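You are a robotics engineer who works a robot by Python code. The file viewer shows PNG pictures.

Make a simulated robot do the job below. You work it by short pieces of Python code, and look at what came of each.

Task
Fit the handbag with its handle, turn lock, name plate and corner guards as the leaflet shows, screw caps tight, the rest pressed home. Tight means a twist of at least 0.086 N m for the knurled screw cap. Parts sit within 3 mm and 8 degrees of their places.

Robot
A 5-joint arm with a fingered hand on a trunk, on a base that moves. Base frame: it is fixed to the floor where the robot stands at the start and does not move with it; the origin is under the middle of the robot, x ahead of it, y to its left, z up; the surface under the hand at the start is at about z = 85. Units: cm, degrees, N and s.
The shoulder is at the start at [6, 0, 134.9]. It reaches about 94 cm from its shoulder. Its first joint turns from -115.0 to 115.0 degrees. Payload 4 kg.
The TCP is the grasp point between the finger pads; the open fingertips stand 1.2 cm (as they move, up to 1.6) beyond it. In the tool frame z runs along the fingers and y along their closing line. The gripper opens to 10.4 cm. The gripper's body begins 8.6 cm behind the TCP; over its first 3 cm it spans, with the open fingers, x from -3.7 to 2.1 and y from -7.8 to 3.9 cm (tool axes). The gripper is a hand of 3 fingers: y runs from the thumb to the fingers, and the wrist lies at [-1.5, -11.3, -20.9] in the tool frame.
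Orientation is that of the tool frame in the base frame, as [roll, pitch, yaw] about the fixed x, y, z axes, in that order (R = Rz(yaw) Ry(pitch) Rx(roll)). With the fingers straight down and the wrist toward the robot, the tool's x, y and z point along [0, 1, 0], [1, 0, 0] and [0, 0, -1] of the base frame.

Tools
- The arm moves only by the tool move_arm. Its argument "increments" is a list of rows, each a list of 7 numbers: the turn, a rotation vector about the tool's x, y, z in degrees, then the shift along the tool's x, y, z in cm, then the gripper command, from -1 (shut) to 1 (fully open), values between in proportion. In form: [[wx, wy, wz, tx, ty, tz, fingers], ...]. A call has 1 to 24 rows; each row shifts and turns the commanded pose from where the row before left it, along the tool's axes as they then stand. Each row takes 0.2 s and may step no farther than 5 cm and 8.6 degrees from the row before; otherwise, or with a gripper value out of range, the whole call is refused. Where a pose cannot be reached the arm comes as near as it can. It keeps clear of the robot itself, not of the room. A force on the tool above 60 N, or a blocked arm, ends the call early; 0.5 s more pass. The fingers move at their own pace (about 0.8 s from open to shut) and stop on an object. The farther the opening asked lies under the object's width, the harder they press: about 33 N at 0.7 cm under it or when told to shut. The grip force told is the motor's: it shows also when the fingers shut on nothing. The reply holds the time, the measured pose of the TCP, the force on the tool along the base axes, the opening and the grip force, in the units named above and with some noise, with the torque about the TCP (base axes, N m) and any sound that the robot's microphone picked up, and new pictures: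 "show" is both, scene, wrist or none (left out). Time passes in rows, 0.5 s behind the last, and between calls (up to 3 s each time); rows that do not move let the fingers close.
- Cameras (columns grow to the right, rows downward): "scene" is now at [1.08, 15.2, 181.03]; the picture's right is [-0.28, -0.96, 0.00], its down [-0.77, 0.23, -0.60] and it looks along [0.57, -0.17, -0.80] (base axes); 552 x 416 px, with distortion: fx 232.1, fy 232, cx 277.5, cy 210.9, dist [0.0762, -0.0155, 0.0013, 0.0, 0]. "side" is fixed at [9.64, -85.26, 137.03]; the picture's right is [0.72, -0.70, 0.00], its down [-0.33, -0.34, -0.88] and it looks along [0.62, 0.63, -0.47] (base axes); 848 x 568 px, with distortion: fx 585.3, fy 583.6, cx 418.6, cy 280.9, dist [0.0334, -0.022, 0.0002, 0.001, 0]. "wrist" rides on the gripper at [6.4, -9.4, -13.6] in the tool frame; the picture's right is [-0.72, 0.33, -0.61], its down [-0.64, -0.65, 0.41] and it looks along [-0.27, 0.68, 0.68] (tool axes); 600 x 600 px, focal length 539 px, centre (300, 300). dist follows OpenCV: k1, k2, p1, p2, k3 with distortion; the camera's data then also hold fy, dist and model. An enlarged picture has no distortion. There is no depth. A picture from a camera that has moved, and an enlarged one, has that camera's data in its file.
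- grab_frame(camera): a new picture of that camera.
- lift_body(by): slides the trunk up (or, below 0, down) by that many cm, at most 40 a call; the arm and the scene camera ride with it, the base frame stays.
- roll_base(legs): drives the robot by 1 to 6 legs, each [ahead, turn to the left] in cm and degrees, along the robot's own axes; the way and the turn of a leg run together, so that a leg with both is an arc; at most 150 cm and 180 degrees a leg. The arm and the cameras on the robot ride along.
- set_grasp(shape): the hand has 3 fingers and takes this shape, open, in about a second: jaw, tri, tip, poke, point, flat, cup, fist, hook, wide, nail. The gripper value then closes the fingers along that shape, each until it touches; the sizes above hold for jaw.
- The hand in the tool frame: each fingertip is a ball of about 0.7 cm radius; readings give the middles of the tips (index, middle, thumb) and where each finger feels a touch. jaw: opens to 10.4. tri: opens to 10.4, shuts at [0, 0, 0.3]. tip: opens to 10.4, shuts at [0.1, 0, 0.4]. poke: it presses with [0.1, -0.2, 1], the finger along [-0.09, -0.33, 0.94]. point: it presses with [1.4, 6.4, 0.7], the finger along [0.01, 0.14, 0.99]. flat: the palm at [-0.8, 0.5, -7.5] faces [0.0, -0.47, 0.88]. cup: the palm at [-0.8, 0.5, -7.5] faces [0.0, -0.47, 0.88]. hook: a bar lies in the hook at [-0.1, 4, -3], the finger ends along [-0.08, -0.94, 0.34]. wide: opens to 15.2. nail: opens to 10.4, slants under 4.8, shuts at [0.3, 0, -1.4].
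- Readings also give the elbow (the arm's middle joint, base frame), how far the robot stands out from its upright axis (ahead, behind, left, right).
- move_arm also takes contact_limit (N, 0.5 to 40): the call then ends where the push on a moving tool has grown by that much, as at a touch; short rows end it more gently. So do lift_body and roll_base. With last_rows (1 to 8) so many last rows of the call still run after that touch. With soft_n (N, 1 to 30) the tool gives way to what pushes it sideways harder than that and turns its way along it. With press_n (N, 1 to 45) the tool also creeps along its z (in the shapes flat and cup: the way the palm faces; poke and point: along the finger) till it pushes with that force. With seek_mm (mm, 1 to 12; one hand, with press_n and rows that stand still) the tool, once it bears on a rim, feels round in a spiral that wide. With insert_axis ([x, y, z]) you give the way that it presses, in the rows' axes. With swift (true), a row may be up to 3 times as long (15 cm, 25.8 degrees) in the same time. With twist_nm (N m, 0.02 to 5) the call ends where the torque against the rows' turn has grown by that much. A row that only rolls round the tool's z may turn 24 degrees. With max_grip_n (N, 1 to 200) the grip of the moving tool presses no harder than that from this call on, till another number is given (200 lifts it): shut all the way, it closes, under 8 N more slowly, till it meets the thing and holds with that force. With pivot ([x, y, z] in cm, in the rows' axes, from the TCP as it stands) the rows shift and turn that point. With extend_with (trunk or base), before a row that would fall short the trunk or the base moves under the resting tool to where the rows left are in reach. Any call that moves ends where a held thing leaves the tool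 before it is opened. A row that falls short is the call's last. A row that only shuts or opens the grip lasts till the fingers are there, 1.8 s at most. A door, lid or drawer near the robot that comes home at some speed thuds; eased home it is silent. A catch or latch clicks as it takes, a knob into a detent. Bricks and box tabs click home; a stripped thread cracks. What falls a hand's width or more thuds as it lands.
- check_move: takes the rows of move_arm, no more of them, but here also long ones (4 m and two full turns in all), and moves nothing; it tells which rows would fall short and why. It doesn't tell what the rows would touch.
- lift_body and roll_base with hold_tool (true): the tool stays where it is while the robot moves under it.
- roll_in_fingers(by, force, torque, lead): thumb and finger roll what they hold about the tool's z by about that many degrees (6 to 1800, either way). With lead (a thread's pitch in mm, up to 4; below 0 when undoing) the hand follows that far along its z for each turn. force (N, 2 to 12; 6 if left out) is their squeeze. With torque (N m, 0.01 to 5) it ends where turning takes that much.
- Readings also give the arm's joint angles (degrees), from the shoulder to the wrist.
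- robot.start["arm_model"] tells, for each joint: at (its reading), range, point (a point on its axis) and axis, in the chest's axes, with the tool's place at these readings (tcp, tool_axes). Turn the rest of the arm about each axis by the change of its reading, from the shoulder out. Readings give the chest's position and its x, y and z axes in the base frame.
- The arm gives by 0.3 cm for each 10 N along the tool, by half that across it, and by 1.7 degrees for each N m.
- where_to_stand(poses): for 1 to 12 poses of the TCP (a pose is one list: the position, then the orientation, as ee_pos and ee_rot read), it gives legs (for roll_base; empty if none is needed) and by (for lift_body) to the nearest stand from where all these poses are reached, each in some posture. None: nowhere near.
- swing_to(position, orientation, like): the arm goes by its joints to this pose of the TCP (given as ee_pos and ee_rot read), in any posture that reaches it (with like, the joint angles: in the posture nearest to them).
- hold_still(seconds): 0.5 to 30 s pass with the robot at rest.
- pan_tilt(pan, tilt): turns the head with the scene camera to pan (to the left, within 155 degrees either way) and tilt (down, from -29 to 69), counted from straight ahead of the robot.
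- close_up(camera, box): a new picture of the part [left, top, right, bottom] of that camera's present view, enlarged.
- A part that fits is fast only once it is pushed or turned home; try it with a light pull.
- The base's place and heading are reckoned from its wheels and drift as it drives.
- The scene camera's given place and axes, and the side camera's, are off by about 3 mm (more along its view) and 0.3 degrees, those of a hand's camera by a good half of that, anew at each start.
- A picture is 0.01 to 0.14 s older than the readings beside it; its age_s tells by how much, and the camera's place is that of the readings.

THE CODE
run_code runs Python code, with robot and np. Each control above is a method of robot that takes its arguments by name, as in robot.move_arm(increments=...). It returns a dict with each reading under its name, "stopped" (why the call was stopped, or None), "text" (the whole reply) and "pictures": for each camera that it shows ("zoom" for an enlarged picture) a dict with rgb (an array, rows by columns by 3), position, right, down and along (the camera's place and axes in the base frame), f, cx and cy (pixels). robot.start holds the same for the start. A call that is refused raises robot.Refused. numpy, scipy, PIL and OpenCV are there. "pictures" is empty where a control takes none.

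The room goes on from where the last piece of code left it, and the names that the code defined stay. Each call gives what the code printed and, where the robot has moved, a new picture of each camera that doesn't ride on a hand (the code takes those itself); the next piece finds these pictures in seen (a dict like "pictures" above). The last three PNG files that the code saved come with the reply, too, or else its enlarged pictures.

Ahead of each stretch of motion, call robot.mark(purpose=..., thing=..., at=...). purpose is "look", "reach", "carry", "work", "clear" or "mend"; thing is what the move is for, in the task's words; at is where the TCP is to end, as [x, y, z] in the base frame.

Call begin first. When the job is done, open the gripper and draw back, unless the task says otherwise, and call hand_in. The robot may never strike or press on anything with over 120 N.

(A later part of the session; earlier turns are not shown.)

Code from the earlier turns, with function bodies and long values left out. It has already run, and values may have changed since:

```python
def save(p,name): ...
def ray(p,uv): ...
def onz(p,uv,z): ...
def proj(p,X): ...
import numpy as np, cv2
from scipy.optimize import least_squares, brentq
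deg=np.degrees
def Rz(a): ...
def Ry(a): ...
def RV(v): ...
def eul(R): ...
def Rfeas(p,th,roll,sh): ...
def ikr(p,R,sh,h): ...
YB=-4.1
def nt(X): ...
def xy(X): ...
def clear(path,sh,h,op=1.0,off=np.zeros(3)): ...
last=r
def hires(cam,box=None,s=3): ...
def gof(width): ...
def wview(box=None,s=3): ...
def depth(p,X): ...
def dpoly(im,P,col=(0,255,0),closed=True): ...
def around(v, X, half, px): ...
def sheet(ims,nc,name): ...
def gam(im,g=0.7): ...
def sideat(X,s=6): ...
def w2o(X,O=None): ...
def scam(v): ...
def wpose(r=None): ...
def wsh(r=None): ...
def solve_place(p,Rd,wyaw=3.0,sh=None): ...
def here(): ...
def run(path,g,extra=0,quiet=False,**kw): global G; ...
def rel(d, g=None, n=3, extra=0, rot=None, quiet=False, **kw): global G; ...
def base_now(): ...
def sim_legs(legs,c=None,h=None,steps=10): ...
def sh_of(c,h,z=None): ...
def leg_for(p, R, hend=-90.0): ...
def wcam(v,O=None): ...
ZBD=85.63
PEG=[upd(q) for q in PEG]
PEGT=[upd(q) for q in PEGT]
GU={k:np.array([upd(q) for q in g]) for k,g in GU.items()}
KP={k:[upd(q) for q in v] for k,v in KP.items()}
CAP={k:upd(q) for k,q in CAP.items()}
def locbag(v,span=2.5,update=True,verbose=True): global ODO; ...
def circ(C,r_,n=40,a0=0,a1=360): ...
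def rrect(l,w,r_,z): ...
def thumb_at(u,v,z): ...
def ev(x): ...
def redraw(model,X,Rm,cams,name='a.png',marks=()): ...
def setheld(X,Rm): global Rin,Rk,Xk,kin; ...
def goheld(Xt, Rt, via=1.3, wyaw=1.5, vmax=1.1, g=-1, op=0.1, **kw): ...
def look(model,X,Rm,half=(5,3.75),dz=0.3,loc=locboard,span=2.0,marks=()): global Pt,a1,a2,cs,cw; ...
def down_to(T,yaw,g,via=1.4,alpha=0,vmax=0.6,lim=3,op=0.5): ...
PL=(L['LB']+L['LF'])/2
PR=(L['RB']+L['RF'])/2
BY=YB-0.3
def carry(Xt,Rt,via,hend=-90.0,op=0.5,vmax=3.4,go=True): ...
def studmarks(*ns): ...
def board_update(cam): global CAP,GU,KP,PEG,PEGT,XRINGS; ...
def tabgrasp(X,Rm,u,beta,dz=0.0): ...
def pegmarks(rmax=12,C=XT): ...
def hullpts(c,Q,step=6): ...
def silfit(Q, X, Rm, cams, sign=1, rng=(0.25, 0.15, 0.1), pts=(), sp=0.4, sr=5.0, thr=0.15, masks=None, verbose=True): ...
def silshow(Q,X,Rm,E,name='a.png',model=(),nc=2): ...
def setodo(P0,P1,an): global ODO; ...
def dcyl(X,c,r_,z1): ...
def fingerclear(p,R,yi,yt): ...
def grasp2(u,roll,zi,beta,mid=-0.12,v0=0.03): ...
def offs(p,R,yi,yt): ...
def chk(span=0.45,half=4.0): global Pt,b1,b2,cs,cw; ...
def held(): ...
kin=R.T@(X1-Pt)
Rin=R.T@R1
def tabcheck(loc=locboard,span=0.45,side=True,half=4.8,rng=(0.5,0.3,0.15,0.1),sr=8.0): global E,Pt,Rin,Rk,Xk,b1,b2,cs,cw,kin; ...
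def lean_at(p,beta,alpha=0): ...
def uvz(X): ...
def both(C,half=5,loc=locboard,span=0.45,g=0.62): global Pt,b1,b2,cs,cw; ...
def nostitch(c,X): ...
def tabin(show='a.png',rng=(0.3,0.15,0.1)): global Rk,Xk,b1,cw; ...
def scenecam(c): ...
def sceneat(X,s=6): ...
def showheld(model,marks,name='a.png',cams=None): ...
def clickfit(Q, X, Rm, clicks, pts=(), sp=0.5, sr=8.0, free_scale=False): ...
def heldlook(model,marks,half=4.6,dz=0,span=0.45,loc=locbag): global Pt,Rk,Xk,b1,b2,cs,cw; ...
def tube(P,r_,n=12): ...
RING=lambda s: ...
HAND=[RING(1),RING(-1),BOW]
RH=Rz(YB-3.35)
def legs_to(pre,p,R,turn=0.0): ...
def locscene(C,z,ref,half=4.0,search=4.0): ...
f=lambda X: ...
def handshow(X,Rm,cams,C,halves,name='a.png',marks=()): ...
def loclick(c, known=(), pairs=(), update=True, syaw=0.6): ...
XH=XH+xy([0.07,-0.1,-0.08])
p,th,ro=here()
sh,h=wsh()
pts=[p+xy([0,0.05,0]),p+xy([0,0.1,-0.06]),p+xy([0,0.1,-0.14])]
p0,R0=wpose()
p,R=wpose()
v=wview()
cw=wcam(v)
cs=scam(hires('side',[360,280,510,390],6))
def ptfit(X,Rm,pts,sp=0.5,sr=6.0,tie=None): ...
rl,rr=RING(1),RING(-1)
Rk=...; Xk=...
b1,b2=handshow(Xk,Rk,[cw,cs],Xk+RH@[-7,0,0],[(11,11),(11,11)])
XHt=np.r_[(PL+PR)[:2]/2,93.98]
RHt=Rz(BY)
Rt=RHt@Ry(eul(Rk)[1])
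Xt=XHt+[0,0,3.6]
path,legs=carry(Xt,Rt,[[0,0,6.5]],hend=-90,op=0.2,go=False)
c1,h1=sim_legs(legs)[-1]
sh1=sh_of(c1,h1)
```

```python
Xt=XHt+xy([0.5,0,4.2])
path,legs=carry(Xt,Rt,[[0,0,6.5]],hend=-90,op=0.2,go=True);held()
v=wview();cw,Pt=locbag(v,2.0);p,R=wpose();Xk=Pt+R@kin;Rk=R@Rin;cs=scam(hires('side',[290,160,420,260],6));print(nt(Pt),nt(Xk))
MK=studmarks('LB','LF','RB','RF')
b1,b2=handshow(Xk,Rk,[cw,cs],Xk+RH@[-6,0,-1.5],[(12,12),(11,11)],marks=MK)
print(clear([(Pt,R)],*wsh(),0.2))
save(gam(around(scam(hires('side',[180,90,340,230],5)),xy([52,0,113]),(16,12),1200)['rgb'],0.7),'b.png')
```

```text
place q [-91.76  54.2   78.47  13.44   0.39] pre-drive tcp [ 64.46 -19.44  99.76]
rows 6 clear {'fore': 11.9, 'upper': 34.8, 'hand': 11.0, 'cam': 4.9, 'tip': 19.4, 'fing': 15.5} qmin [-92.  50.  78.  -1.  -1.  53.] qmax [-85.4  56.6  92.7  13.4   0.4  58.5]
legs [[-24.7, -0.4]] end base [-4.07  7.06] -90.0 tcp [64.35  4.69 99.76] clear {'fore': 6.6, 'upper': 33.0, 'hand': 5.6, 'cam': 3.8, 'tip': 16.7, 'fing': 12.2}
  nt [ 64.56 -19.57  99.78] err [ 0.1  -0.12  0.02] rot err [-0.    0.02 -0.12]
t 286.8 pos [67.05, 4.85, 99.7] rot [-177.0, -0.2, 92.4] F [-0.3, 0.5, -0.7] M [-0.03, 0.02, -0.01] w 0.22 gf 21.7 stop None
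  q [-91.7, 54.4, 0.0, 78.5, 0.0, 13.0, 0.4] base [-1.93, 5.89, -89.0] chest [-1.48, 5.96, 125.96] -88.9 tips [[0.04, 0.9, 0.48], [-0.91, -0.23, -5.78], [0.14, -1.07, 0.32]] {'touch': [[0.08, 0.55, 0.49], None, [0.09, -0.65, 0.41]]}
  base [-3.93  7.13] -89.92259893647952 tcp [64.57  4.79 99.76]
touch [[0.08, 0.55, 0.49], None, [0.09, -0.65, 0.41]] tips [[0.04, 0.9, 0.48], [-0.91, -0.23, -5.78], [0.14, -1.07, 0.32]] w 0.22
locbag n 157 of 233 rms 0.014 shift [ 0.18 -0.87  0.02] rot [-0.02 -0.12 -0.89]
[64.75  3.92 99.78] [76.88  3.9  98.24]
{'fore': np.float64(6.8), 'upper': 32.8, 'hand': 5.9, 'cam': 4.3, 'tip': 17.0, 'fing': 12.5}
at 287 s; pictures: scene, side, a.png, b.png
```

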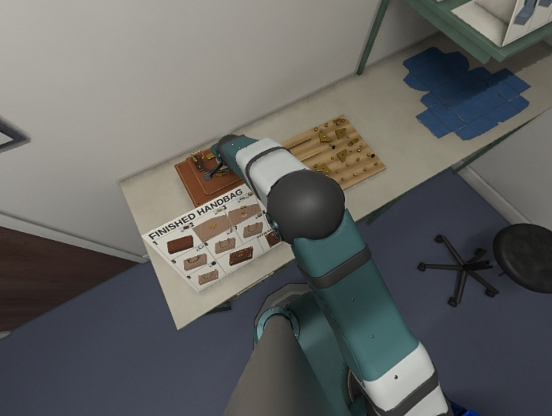

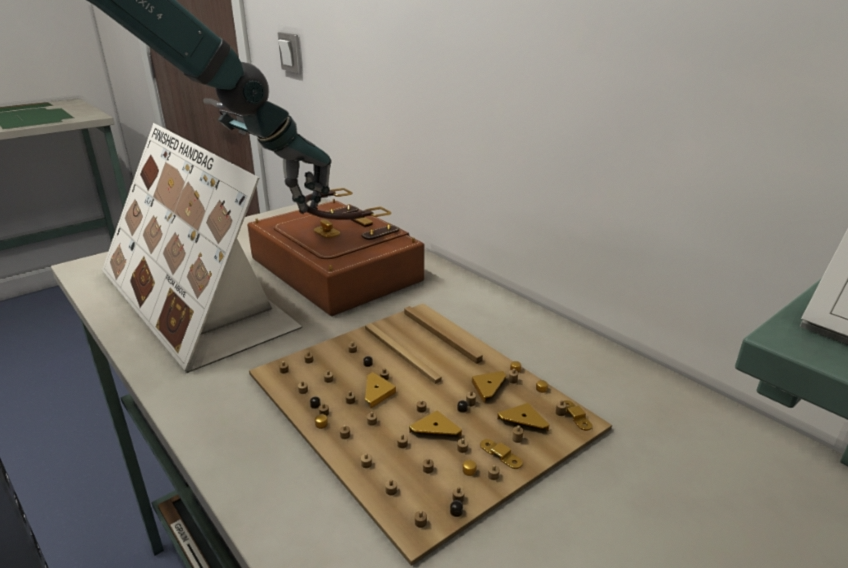

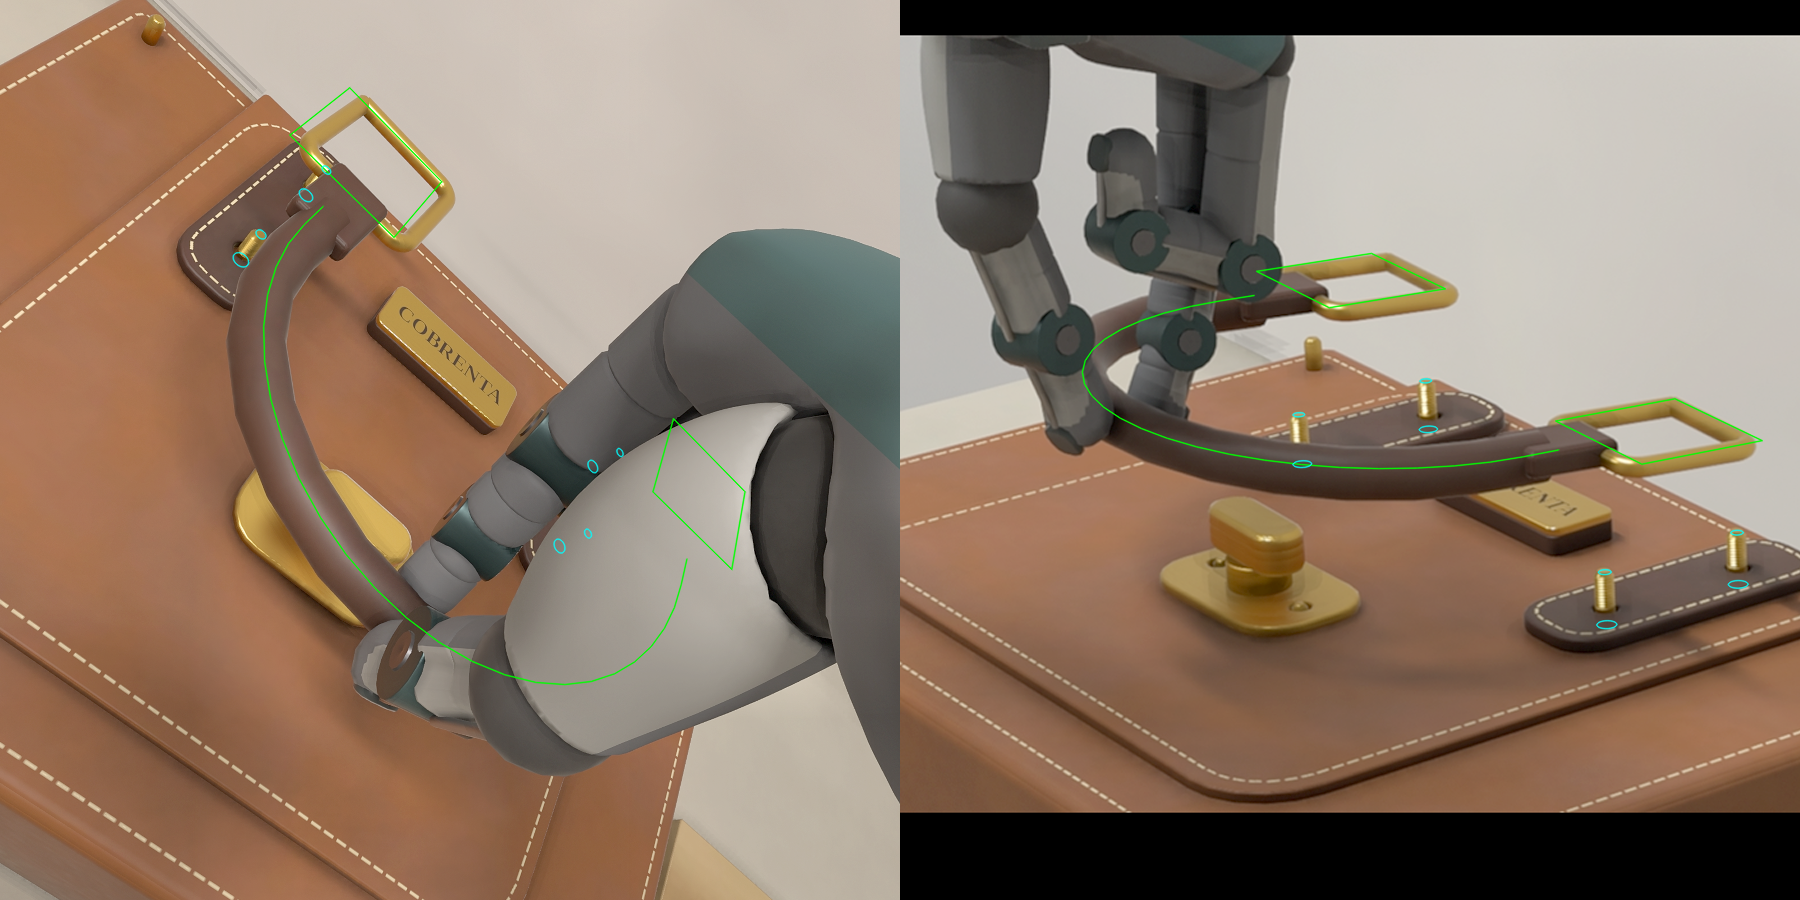

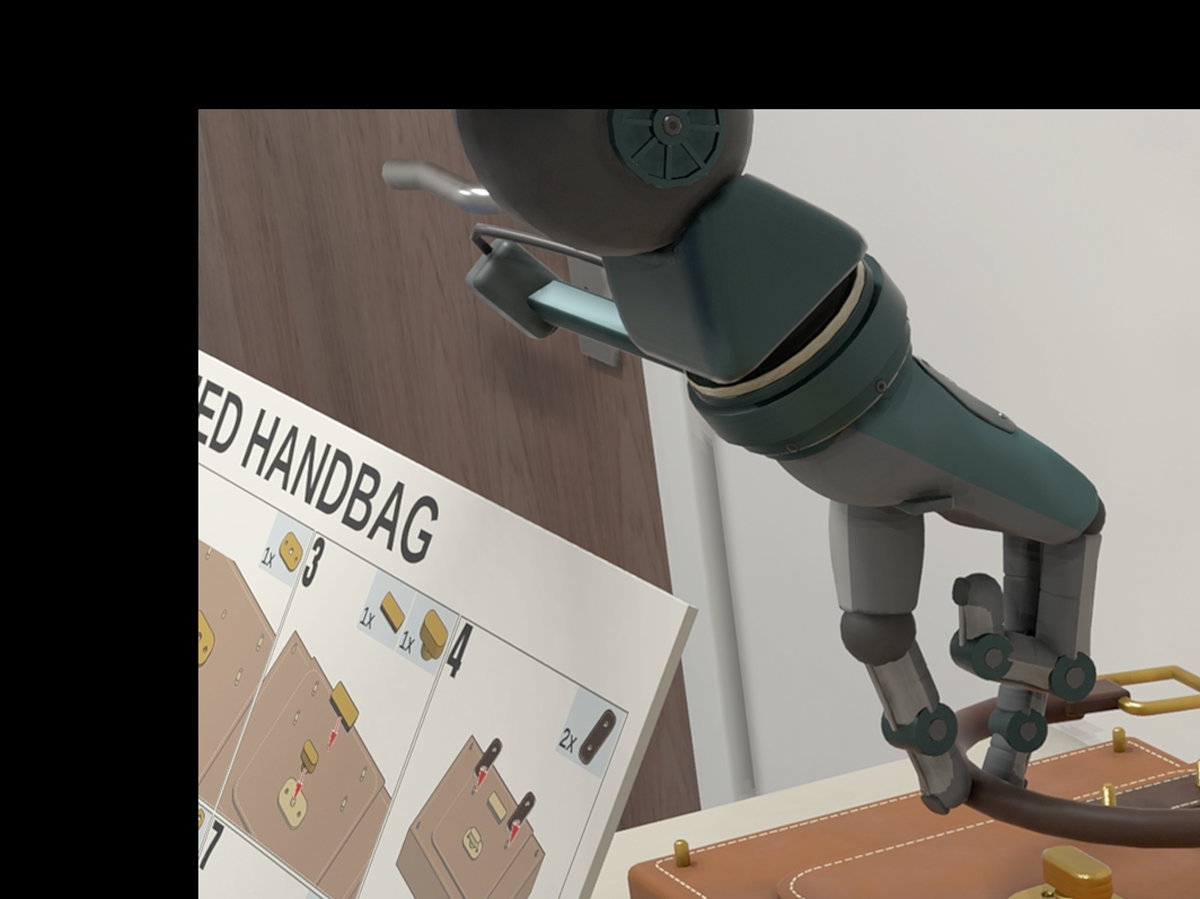

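```python
Xk,Rk=ptfit(Xk,Rk,[(b1,rl[0],(366,101)),(b1,rl[1],(452,195)),(b1,rl[2],(403,248)),(b2,rl[0],(486,259)),(b2,rl[1],(560,294)),(b2,rl[2],(438,317)),(b2,rr[0],(773,402)),(b2,rr[1],(857,446)),(b2,rr[2],(733,473))],tie=([-12.25,0,0],Pt+R@np.array([0.03,-0.05,0.6]),0.15),sp=1.0)
setheld(Xk,Rk);b1,b2=handshow(Xk,Rk,[cw,cs],Xk+RH@[-6,0,-1.5],[(12,12),(11,11)],marks=MK)
sh,h=wsh();Rt=RHt@Ry(4.0);Rd=Rt@Rin.T
for wy in (1,3,10): print(wy,nt(solve_place(XHt-Rd@kin,Rd,wy)[3]))
print(leg_for(XHt-Rd@kin,Rd,base_now()[1]))
```

```text
ptfit res [-0.04 -0.01  0.06 -0.01 -0.01  0.02  0.04  0.01 -0.07  0.01  0.   -0.06  0.04  0.06  0.01  0.01 -0.   -0.05] -> at [76.71  3.39 98.26] euler [-0.64  3.18 -3.48]
1 [-1.58 -0.05 -0.98]
3 [-2.1  -0.04 -0.14]
10 [-2.18 -0.04 -0.01]
[[4.2140632102080335, 0.0]]
at 287 s; pictures: a.png
```

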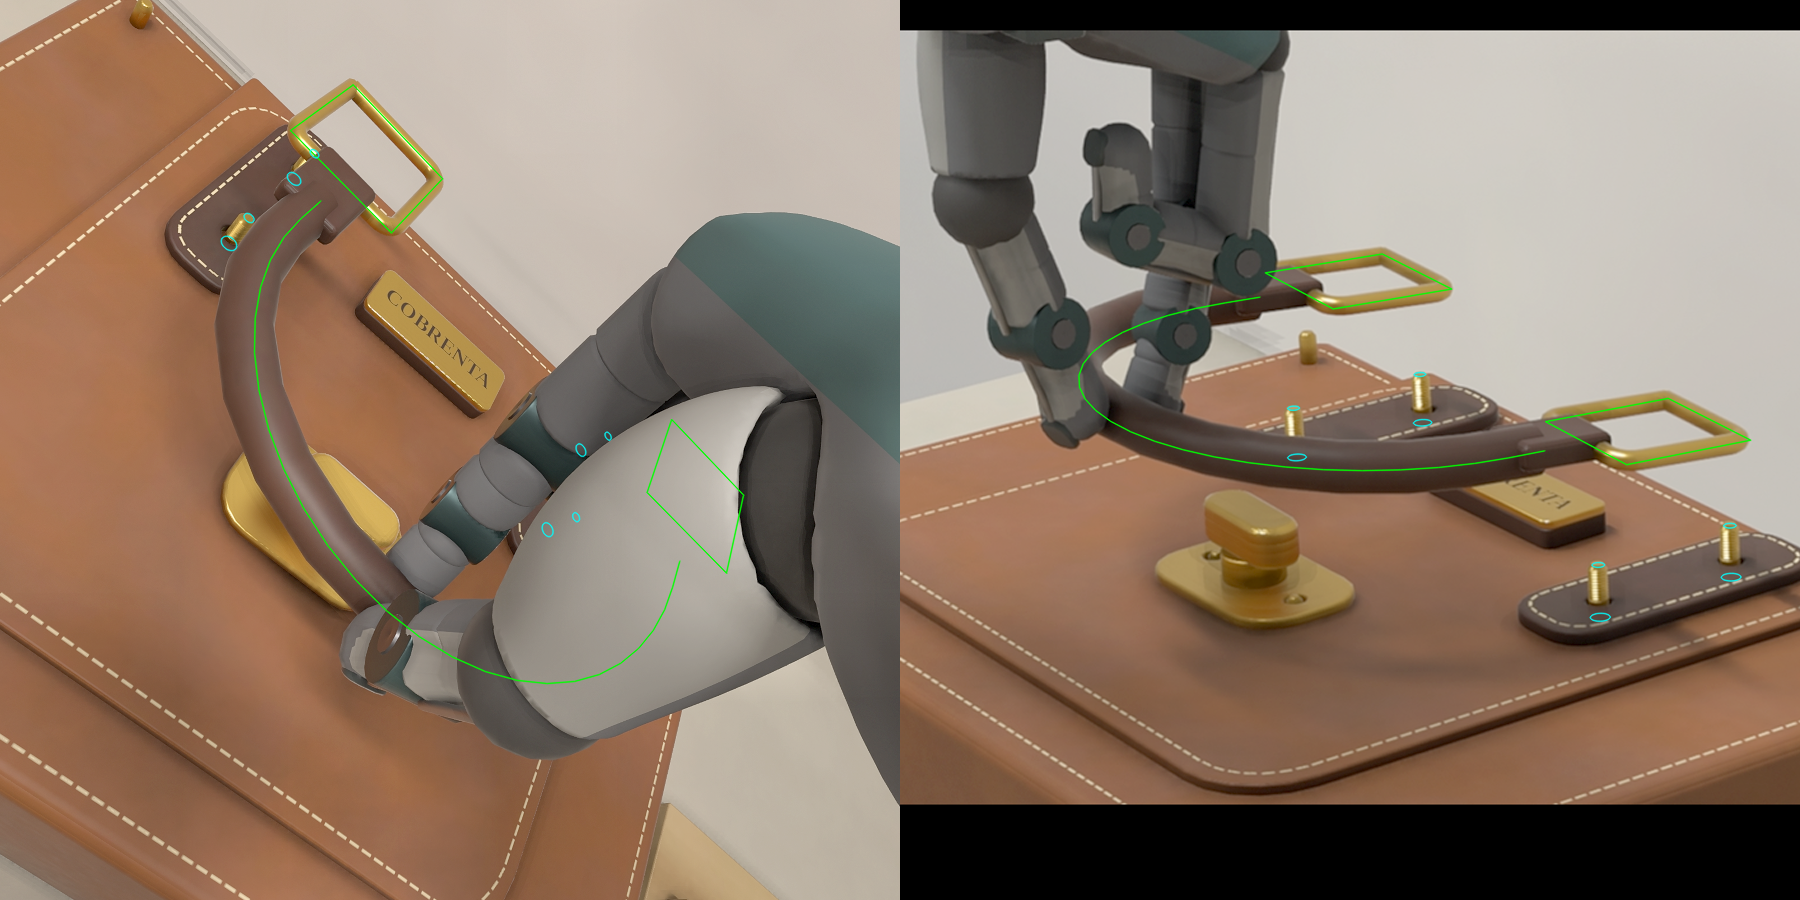

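```python
XHt[2]=94.05
r=goheld(XHt+[0,0,1.45],RHt@Ry(3.8),via=1.4,wyaw=6,op=0.2);held()
def handlook(span=0.45):
    global cw,cs,Pt,Xk,Rk,b1,b2,R
    v=wview();cw,Pt=locbag(v,span);p,R=wpose();Xk=Pt+R@kin;Rk=R@Rin;cs=scam(hires('side',[290,160,420,260],6));print(nt(Pt),'part',nt(Xk),eul(Rk)-[0,0,YB],clear([(Pt,R)],*wsh(),0.2))
    b1=around(cw,PL+xy([-1.5,0,-0.3]),(4.5,4.5),900);b2=around(cs,(PL+PR)/2+xy([-1,-0.8,-0.3]),(8,8),900);handdraw()
def handdraw():
    ims=[]
    for c in (b1,b2):
        im=gam(c['rgb'],0.65)
        for m in HAND[:2]: dpoly(im,proj(c,m@Rk.T+Xk))
        for m in HAND[:2]: dpoly(im,proj(c,m@RHt.T+XHt),(0,255,255))
        ims.append(im)
    sheet(ims,2,'a.png')
handlook()
```

```text
left over (n,t,z deg) [-2.16 -0.04 -0.04]
rows 6 clear {'fore': 4.4, 'upper': 31.4, 'hand': 3.9, 'cam': 2.8, 'tip': 16.9, 'fing': 12.4} qmin [-93.  54.  79.  11.  -2.  58.] qmax [-91.9  56.5  79.3  13.3  -0.3  58.4]
t 288.2 pos [66.2, 5.66, 97.11] rot [-176.3, 1.3, 95.7] F [0.6, 0.3, -0.1] M [0.04, 0.06, 0.01] w 0.22 gf 22.1 stop None
  q [-92.6, 56.8, 0.0, 78.7, 0.0, 11.1, -2.3] base [-1.93, 5.87, -89.0] chest [-1.54, 5.88, 125.9] -88.88 tips [[0.04, 0.9, 0.48], [-0.91, -0.23, -5.78], [0.14, -1.07, 0.32]] {'touch': [[0.14, 0.5, 0.5], None, [0.09, -0.74, 0.43]], "joints allow a turn about the tool's z of": [0.0, 0.0]}
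  nt [63.96  4.76 97.09] err [-0.06 -0.03 -0.04] rot err [-0.02  0.04  0.06]
touch [[0.14, 0.5, 0.5], None, [0.09, -0.74, 0.43]] tips [[0.04, 0.9, 0.48], [-0.91, -0.23, -5.78], [0.14, -1.07, 0.32]] w 0.22
locbag n 196 of 274 rms 0.014 shift [0.03 0.06 0.08] rot [-0.02 -0.09  0.03]
[63.99  4.81 97.17] part [75.94  4.92 95.51] [-2.18  3.78 -0.32] {'fore': np.float64(4.4), 'upper': 31.5, 'hand': 3.9, 'cam': 2.8, 'tip': 17.7, 'fing': 13.1}
at 288 s; pictures: scene, side, a.png
```

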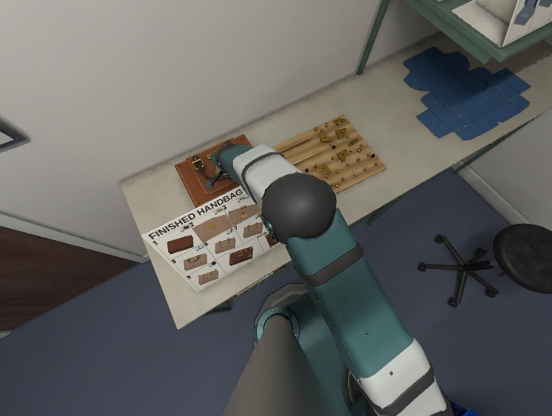

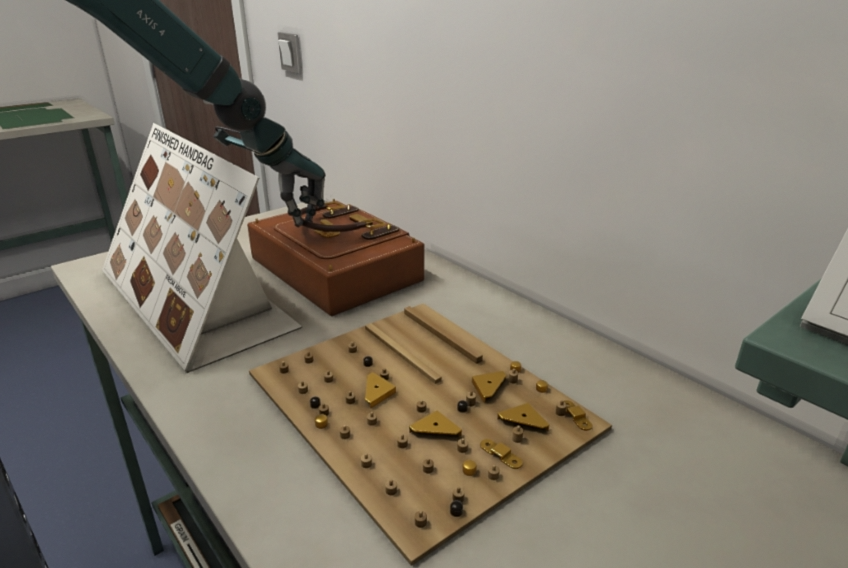

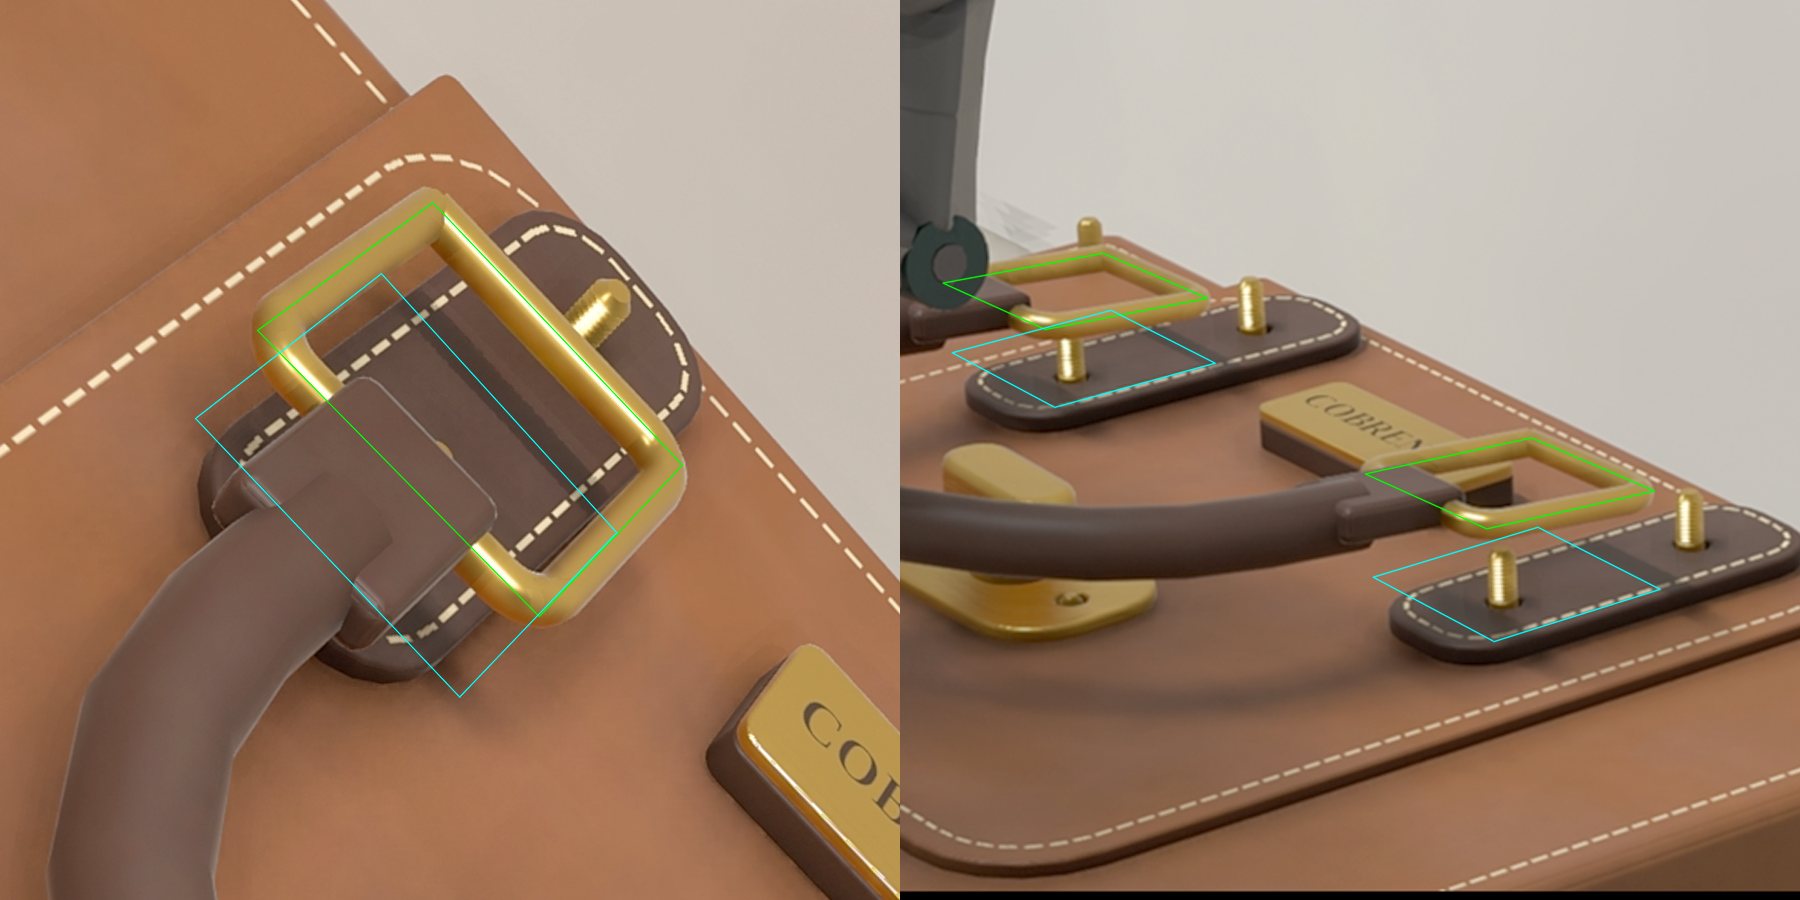

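```python
p,th,ro=here();sh,h=wsh();d=xy([-0.08,-0.04,0]);z0=p[2]
pts=[p+d*min(1,i/2+0.5)+[0,0,-z] for i,z in enumerate((0.3,0.65,1.0,1.3,1.55,1.8,2.0,2.2))]
r=run([(q,Rfeas(q,th,ro,sh)) for q in pts],-1,extra=1,contact_limit=3.5);held();print('down',z0-wpose()[0][2])
handlook()
```

```text
t 290.2 pos [66.23, 5.5, 94.82] rot [-176.4, 1.2, 95.5] F [-0.2, 0.0, -0.4] M [0.0, -0.03, 0.01] w 0.24 gf 21.3 stop None
  q [-92.6, 59.2, 0.0, 78.0, 0.0, 9.4, -2.3] base [-1.93, 5.87, -89.0] chest [-1.55, 5.88, 125.9] -88.88 tips [[0.04, 0.9, 0.48], [-0.91, -0.23, -5.78], [0.14, -1.07, 0.32]] {'touch': [[0.08, 0.55, 0.46], None, [0.17, -0.72, 0.38]], "joints allow a turn about the tool's z of": [0.0, 0.0]}
  nt [63.96  4.73 94.9 ] err [ 0.06 -0.04  0.01] rot err [ 0.04 -0.04 -0.05]
touch [[0.08, 0.55, 0.46], None, [0.17, -0.72, 0.38]] tips [[0.04, 0.9, 0.48], [-0.91, -0.23, -5.78], [0.14, -1.07, 0.32]] w 0.24
down 2.1925545514207982
locbag n 187 of 255 rms 0.013 shift [0.03 0.06 0.08] rot [-0.04 -0.1   0.09]
[63.99  4.8  94.98] part [75.95  4.9  93.34] [-2.14  3.75 -0.31] {'fore': np.float64(2.7), 'upper': 30.0, 'hand': 2.7, 'cam': 3.3, 'tip': 18.7, 'fing': 14.2}
at 290 s; pictures: scene, side, a.png
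```

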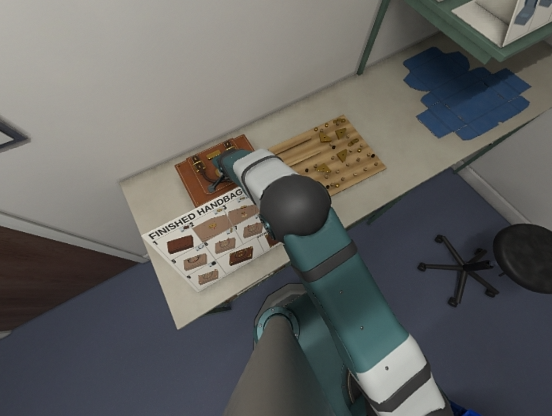

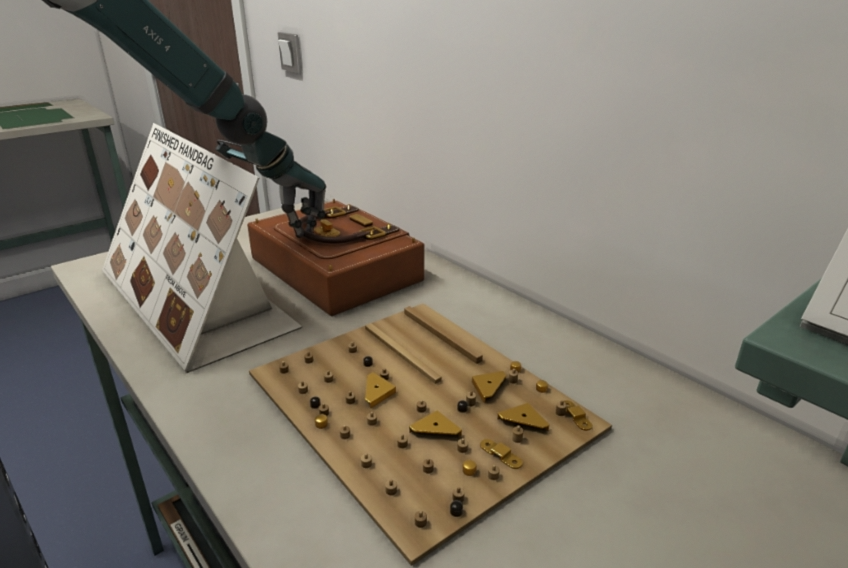

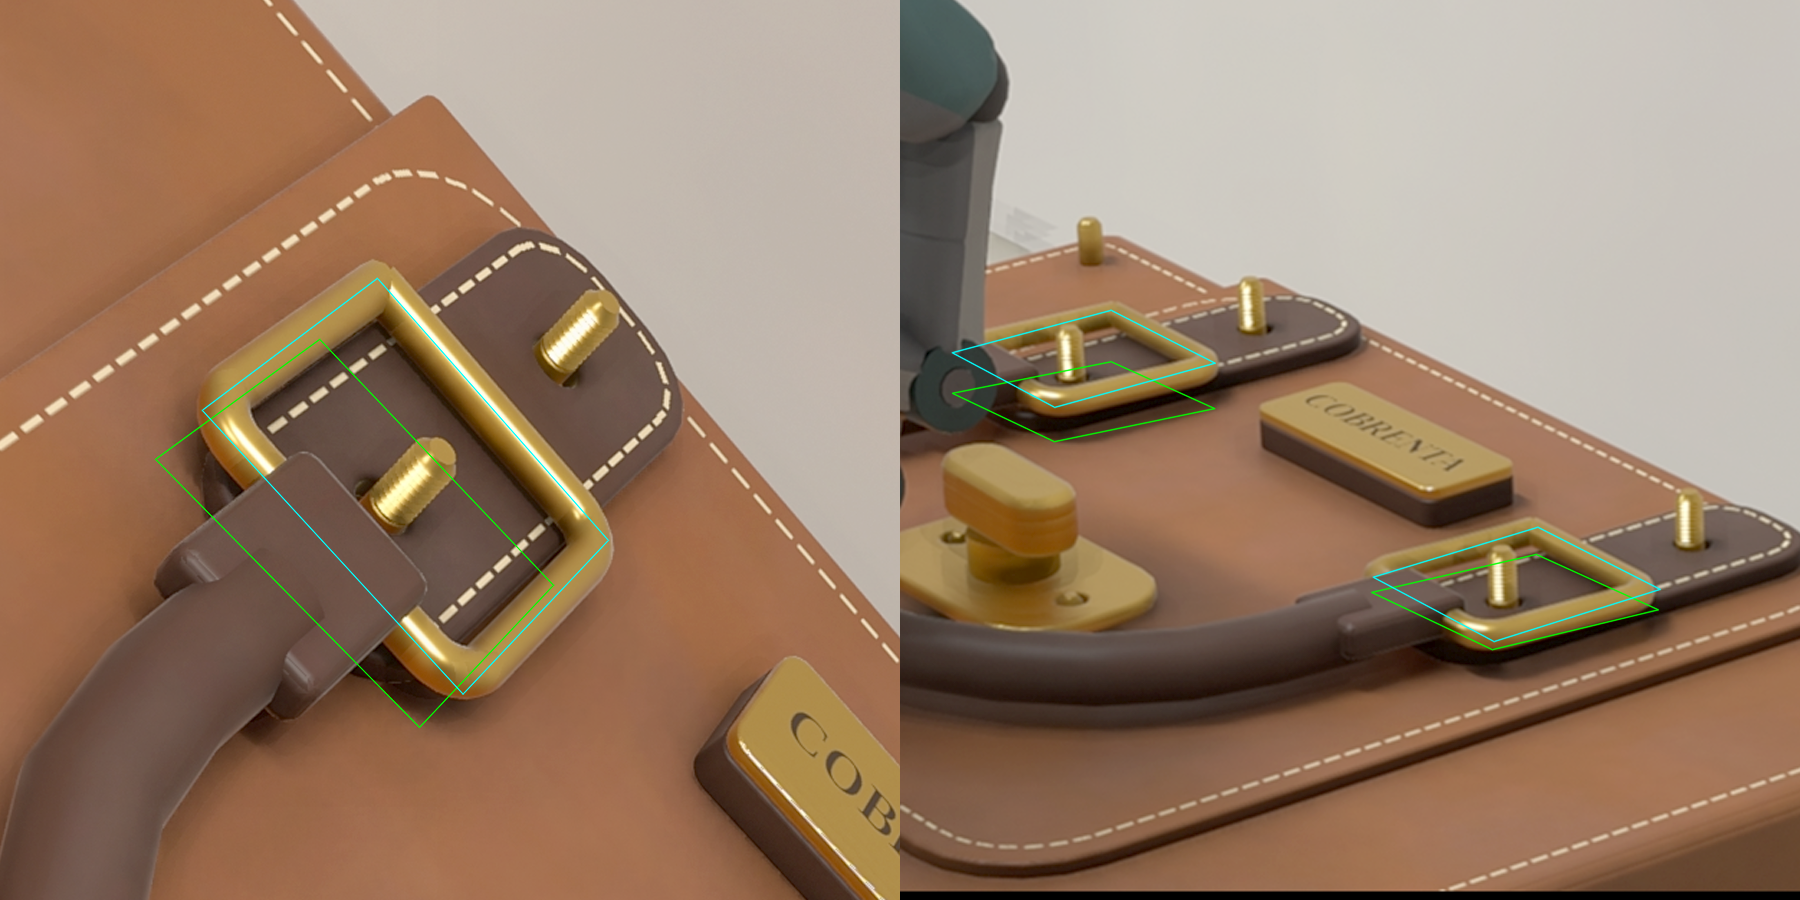

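```python
robot.mark(purpose='clear',thing='handle',at=[float(x) for x in w2o(wpose()[0]+[0,0,5])])
p,th,ro=here();d=xy([-0.05,0,-0.08])
pts=[p+d,p+d,p+d,p+d+[0,0,0.8],p+d+xy([0.2,0,2.5]),p+d+xy([0.6,0,4.3]),p+d+xy([1.0,0,5.2])]
r=run([(q,Rfeas(q,th,ro,sh)) for q in pts],[-1,gof(1.9)]+[gof(2.0)]*5,quiet=True)
handlook();Xk,Rk=XHt,RHt;handdraw()
K1=xy(np.r_[((KP['k1'][0]+KP['k1'][1])/2)[:2],86]);K2=xy(np.r_[((KP['k2'][0]+KP['k2'][1])/2)[:2],86]);print(KP)
ck1=around(scam(sideat(K1)),K1,(4.2,3),1200);ck2=around(scam(sideat(K2)),K2,(4.2,3),1200);save(gam(ck1['rgb'],0.7),'b.png');save(gam(ck2['rgb'],0.7),'c.png')
```

```text
nt [ 64.87   4.77 100.24] err [-0.07 -0.03  0.22] rot err [-0.05  0.04  0.09]
locbag n 166 of 240 rms 0.015 shift [-0.09 -0.03 -0.1 ] rot [-0.01 -0.11 -0.07]
[ 64.78   4.74 100.14] part [76.73  4.84 98.48] [-2.22  3.78 -0.36] {'fore': np.float64(7.4), 'upper': 32.7, 'hand': 6.4, 'cam': 4.2, 'tip': 16.9, 'fing': 12.4}
{'k1': [array([ 57.21, -48.46,  85.83]), array([ 57.55, -52.47,  85.83])], 'k2': [array([ 70.77, -50.16,  85.83]), array([ 69.32, -53.88,  85.83])]}
at 293 s; pictures: scene, side, a.png, b.png, c.png
```

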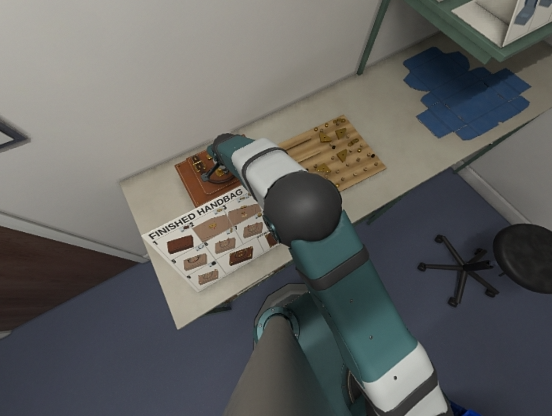

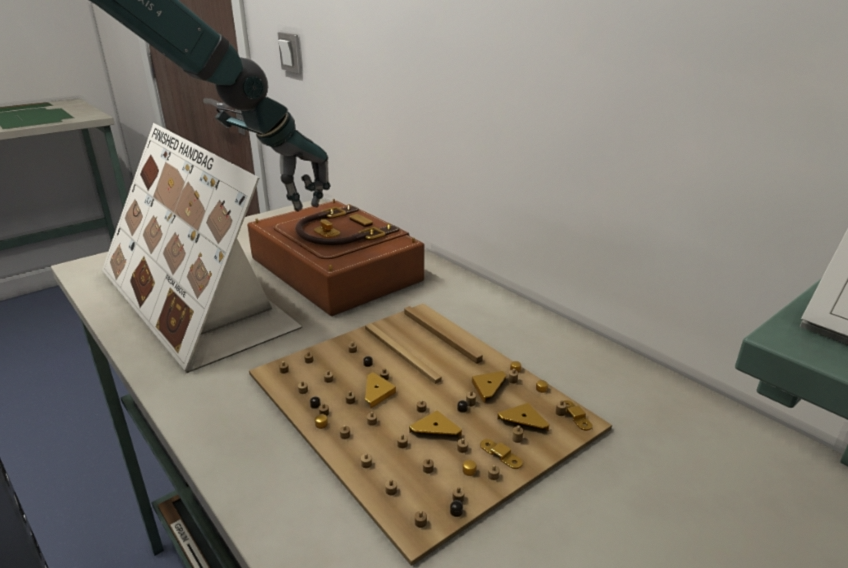

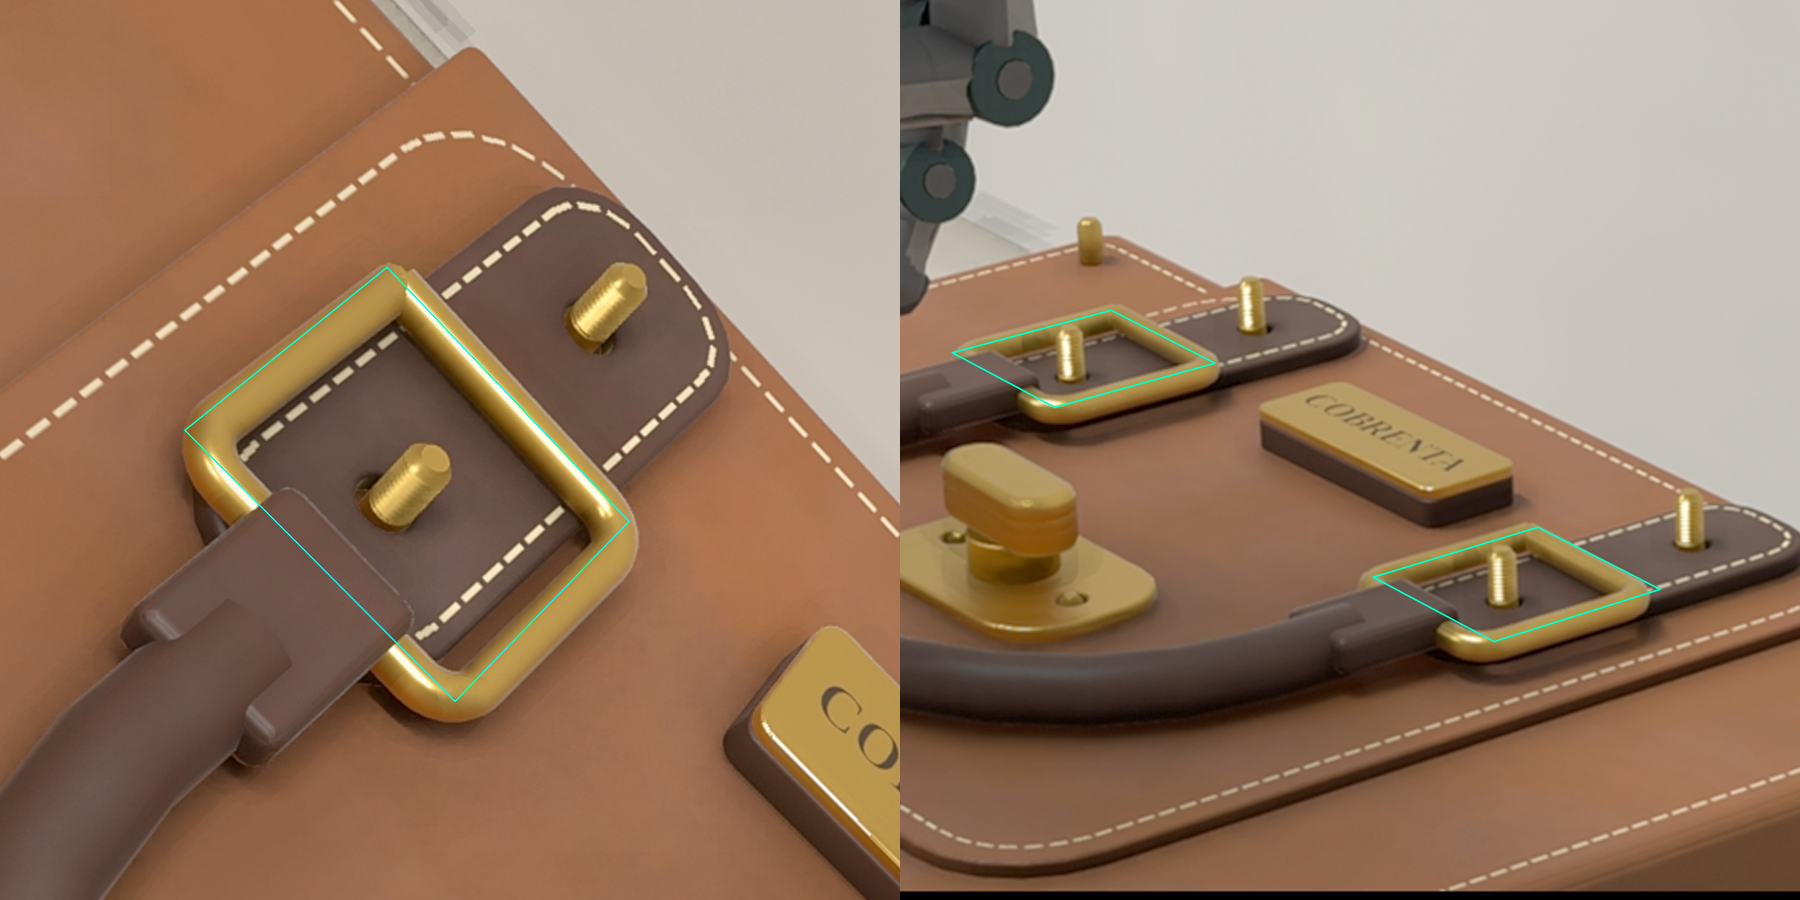

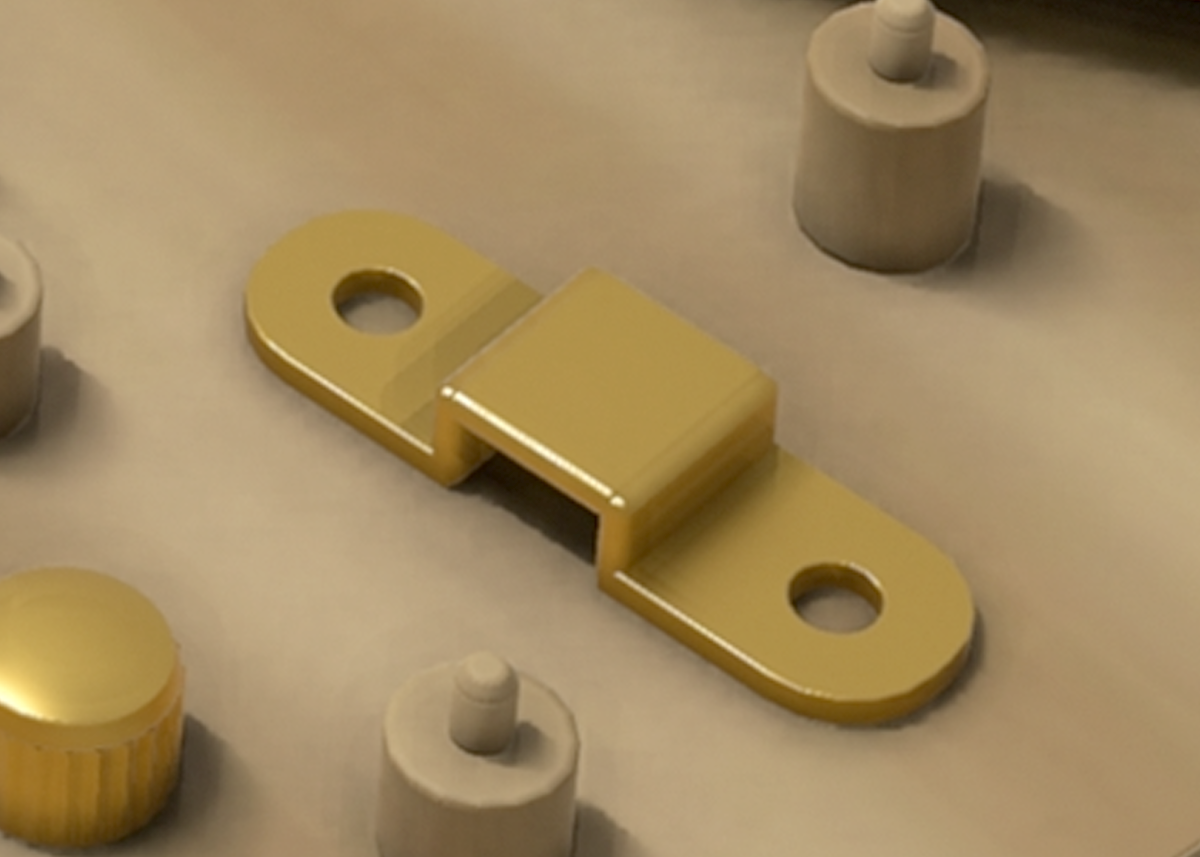

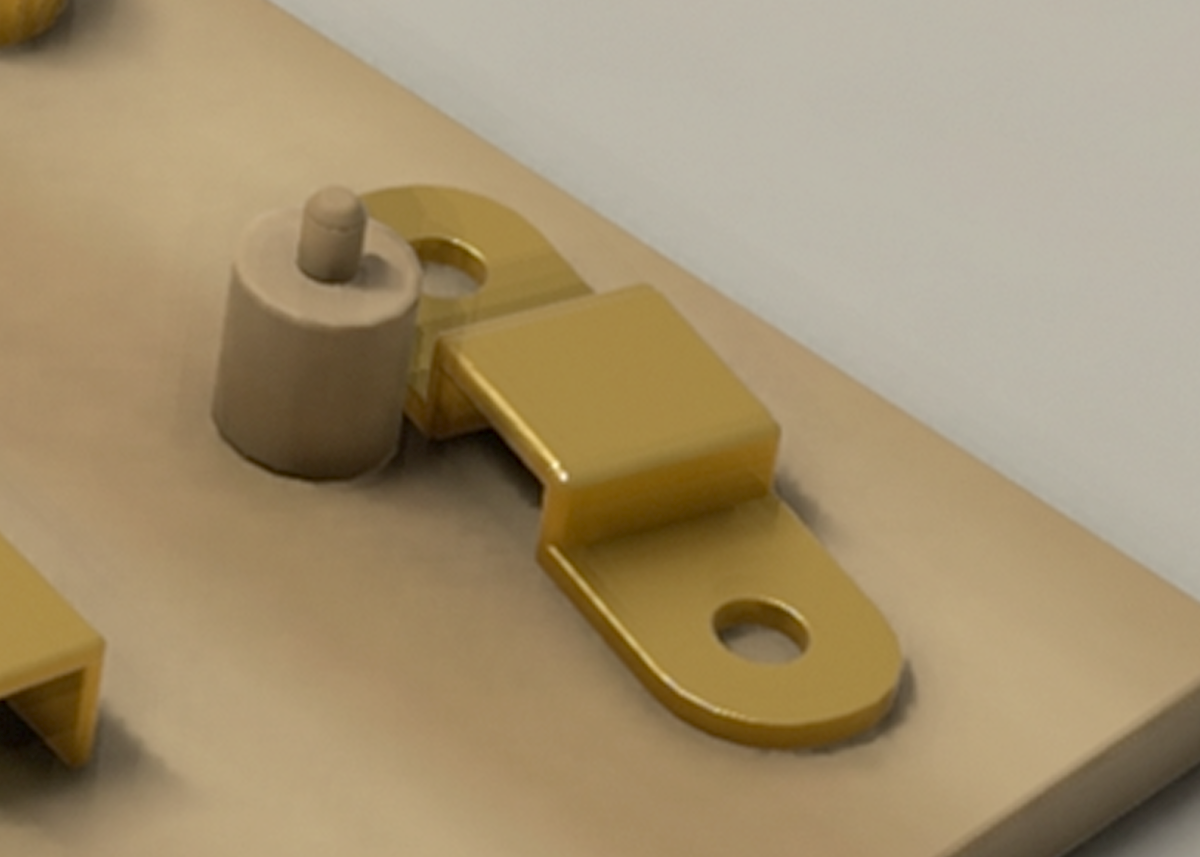

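```python
def zat(c,uv,XY):
    o,d=ray(c,uv);s=((XY[:2]-o[:2])@d[:2])/(d[:2]@d[:2]);return (o+s*d)[2]
A=onz(ck1,(600,587),ZBD);B=onz(ck1,(449,487),ZBD);print('leg bottoms',nt(A),nt(B),np.linalg.norm(A-B),'tunnel top',zat(ck1,(599,516),A)-ZBD)
for z in (0.75,0.8,0.85):
    Q=np.array([onz(ck1,uv,ZBD+z) for uv in ((440,386),(590,262),(779,383),(626,505))]);print(z,nt(Q.mean(0)),np.linalg.norm(np.diff(np.vstack([Q,Q[:1]]),axis=0),axis=1).round(2))
for c,hs in ((ck1,((378,301),(836,597))),(ck2,((441,266),(762,630)))):
    h_=[onz(c,uv,ZBD+0.2) for uv in hs];print(nt(h_[0]),nt(h_[1]),nt((h_[0]+h_[1])/2),np.linalg.norm(h_[0]-h_[1]),deg(np.arctan2(*nt(h_[1]-h_[0])[[1,0]])))
def box(l,w,z): return np.array([[l,w,2*z],[l,-w,2*z],[-l,-w,2*z],[-l,w,2*z]])/2
KEEP=[rrect(5.7,1.7,0.85,0.2),box(1.62,1.7,0.82),circ([2,0,0.2],0.31),circ([-2,0,0.2],0.31),np.array([[0.61,-0.85,0],[0.61,-0.85,0.62],[-0.61,-0.85,0.62],[-0.61,-0.85,0]])]
XK={};RK={}
for k,c,hs in (('k1',ck1,((378,301),(836,597))),('k2',ck2,((441,266),(762,630)))):
    h_=[onz(c,uv,ZBD+0.2) for uv in hs];XK[k]=np.r_[(h_[0]+h_[1])[:2]/2,ZBD];RK[k]=Rz(deg(np.arctan2(*(h_[1]-h_[0])[[1,0]])))
    im=gam(c['rgb'],0.7)
    for m in KEEP: dpoly(im,proj(c,m@RK[k].T+XK[k]))
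    save(im,'b.png' if k=='k1' else 'c.png')
    obs=[(('peg%d'%i),xy(q)) for i,q in enumerate(PEG)]+[('tall%d'%i,xy(q)) for i,q in enumerate(PEGT)]+[(n,xy(q)) for n,q in CAP.items()]+[(n+'.%d'%i,xy(q)) for n,g in GU.items() for i,q in enumerate(g[:5])]
    print(k,[(n,(RK[k].T@(X-XK[k])).round(2).tolist()) for n,X in obs if np.linalg.norm((X-XK[k])[:2])<6.5])
```

```text
leg bottoms [ 56.57 -51.26  85.63] [ 56.46 -49.93  85.63] 1.3319492914094329 tunnel top 0.6519154564943506
0.75 [ 57.44 -50.46  86.38] [1.71 1.67 1.68 1.62]
0.8 [ 57.4  -50.49  86.43] [1.71 1.67 1.68 1.62]
0.85 [ 57.36 -50.52  86.48] [1.71 1.67 1.68 1.61]
[ 57.23 -48.48  85.83] [ 57.59 -52.49  85.83] [ 57.41 -50.49  85.83] 4.028882118305392 -84.89760510798011
[ 70.79 -50.11  85.83] [ 69.37 -53.89  85.83] [ 70.08 -52.    85.83] 4.036202486468333 -110.54378475037552
k1 [('peg11', [-3.77, -2.74, 1.65]), ('peg12', [1.53, -3.45, 1.65]), ('tall3', [-0.12, 3.36, 2.07]), ('s2', [-0.91, -4.79, 1.08]), ('g2.3', [-5.33, -2.23, 1.18]), ('g2.4', [-5.22, -1.17, 1.18]), ('g4.1', [-4.03, 4.46, 1.18]), ('g4.2', [-3.07, 4.12, 1.18]), ('g4.3', [1.54, 6.3, 1.18])]
k2 [('tall1', [-1.01, -1.77, 2.07]), ('s4', [-6.15, -1.54, 1.08]), ('g4.0', [-3.06, -5.5, 1.18]), ('g4.3', [1.68, -6.05, 1.18]), ('g4.4', [1.54, -5.0, 1.18])]
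at 293 s; pictures: b.png, c.png
```

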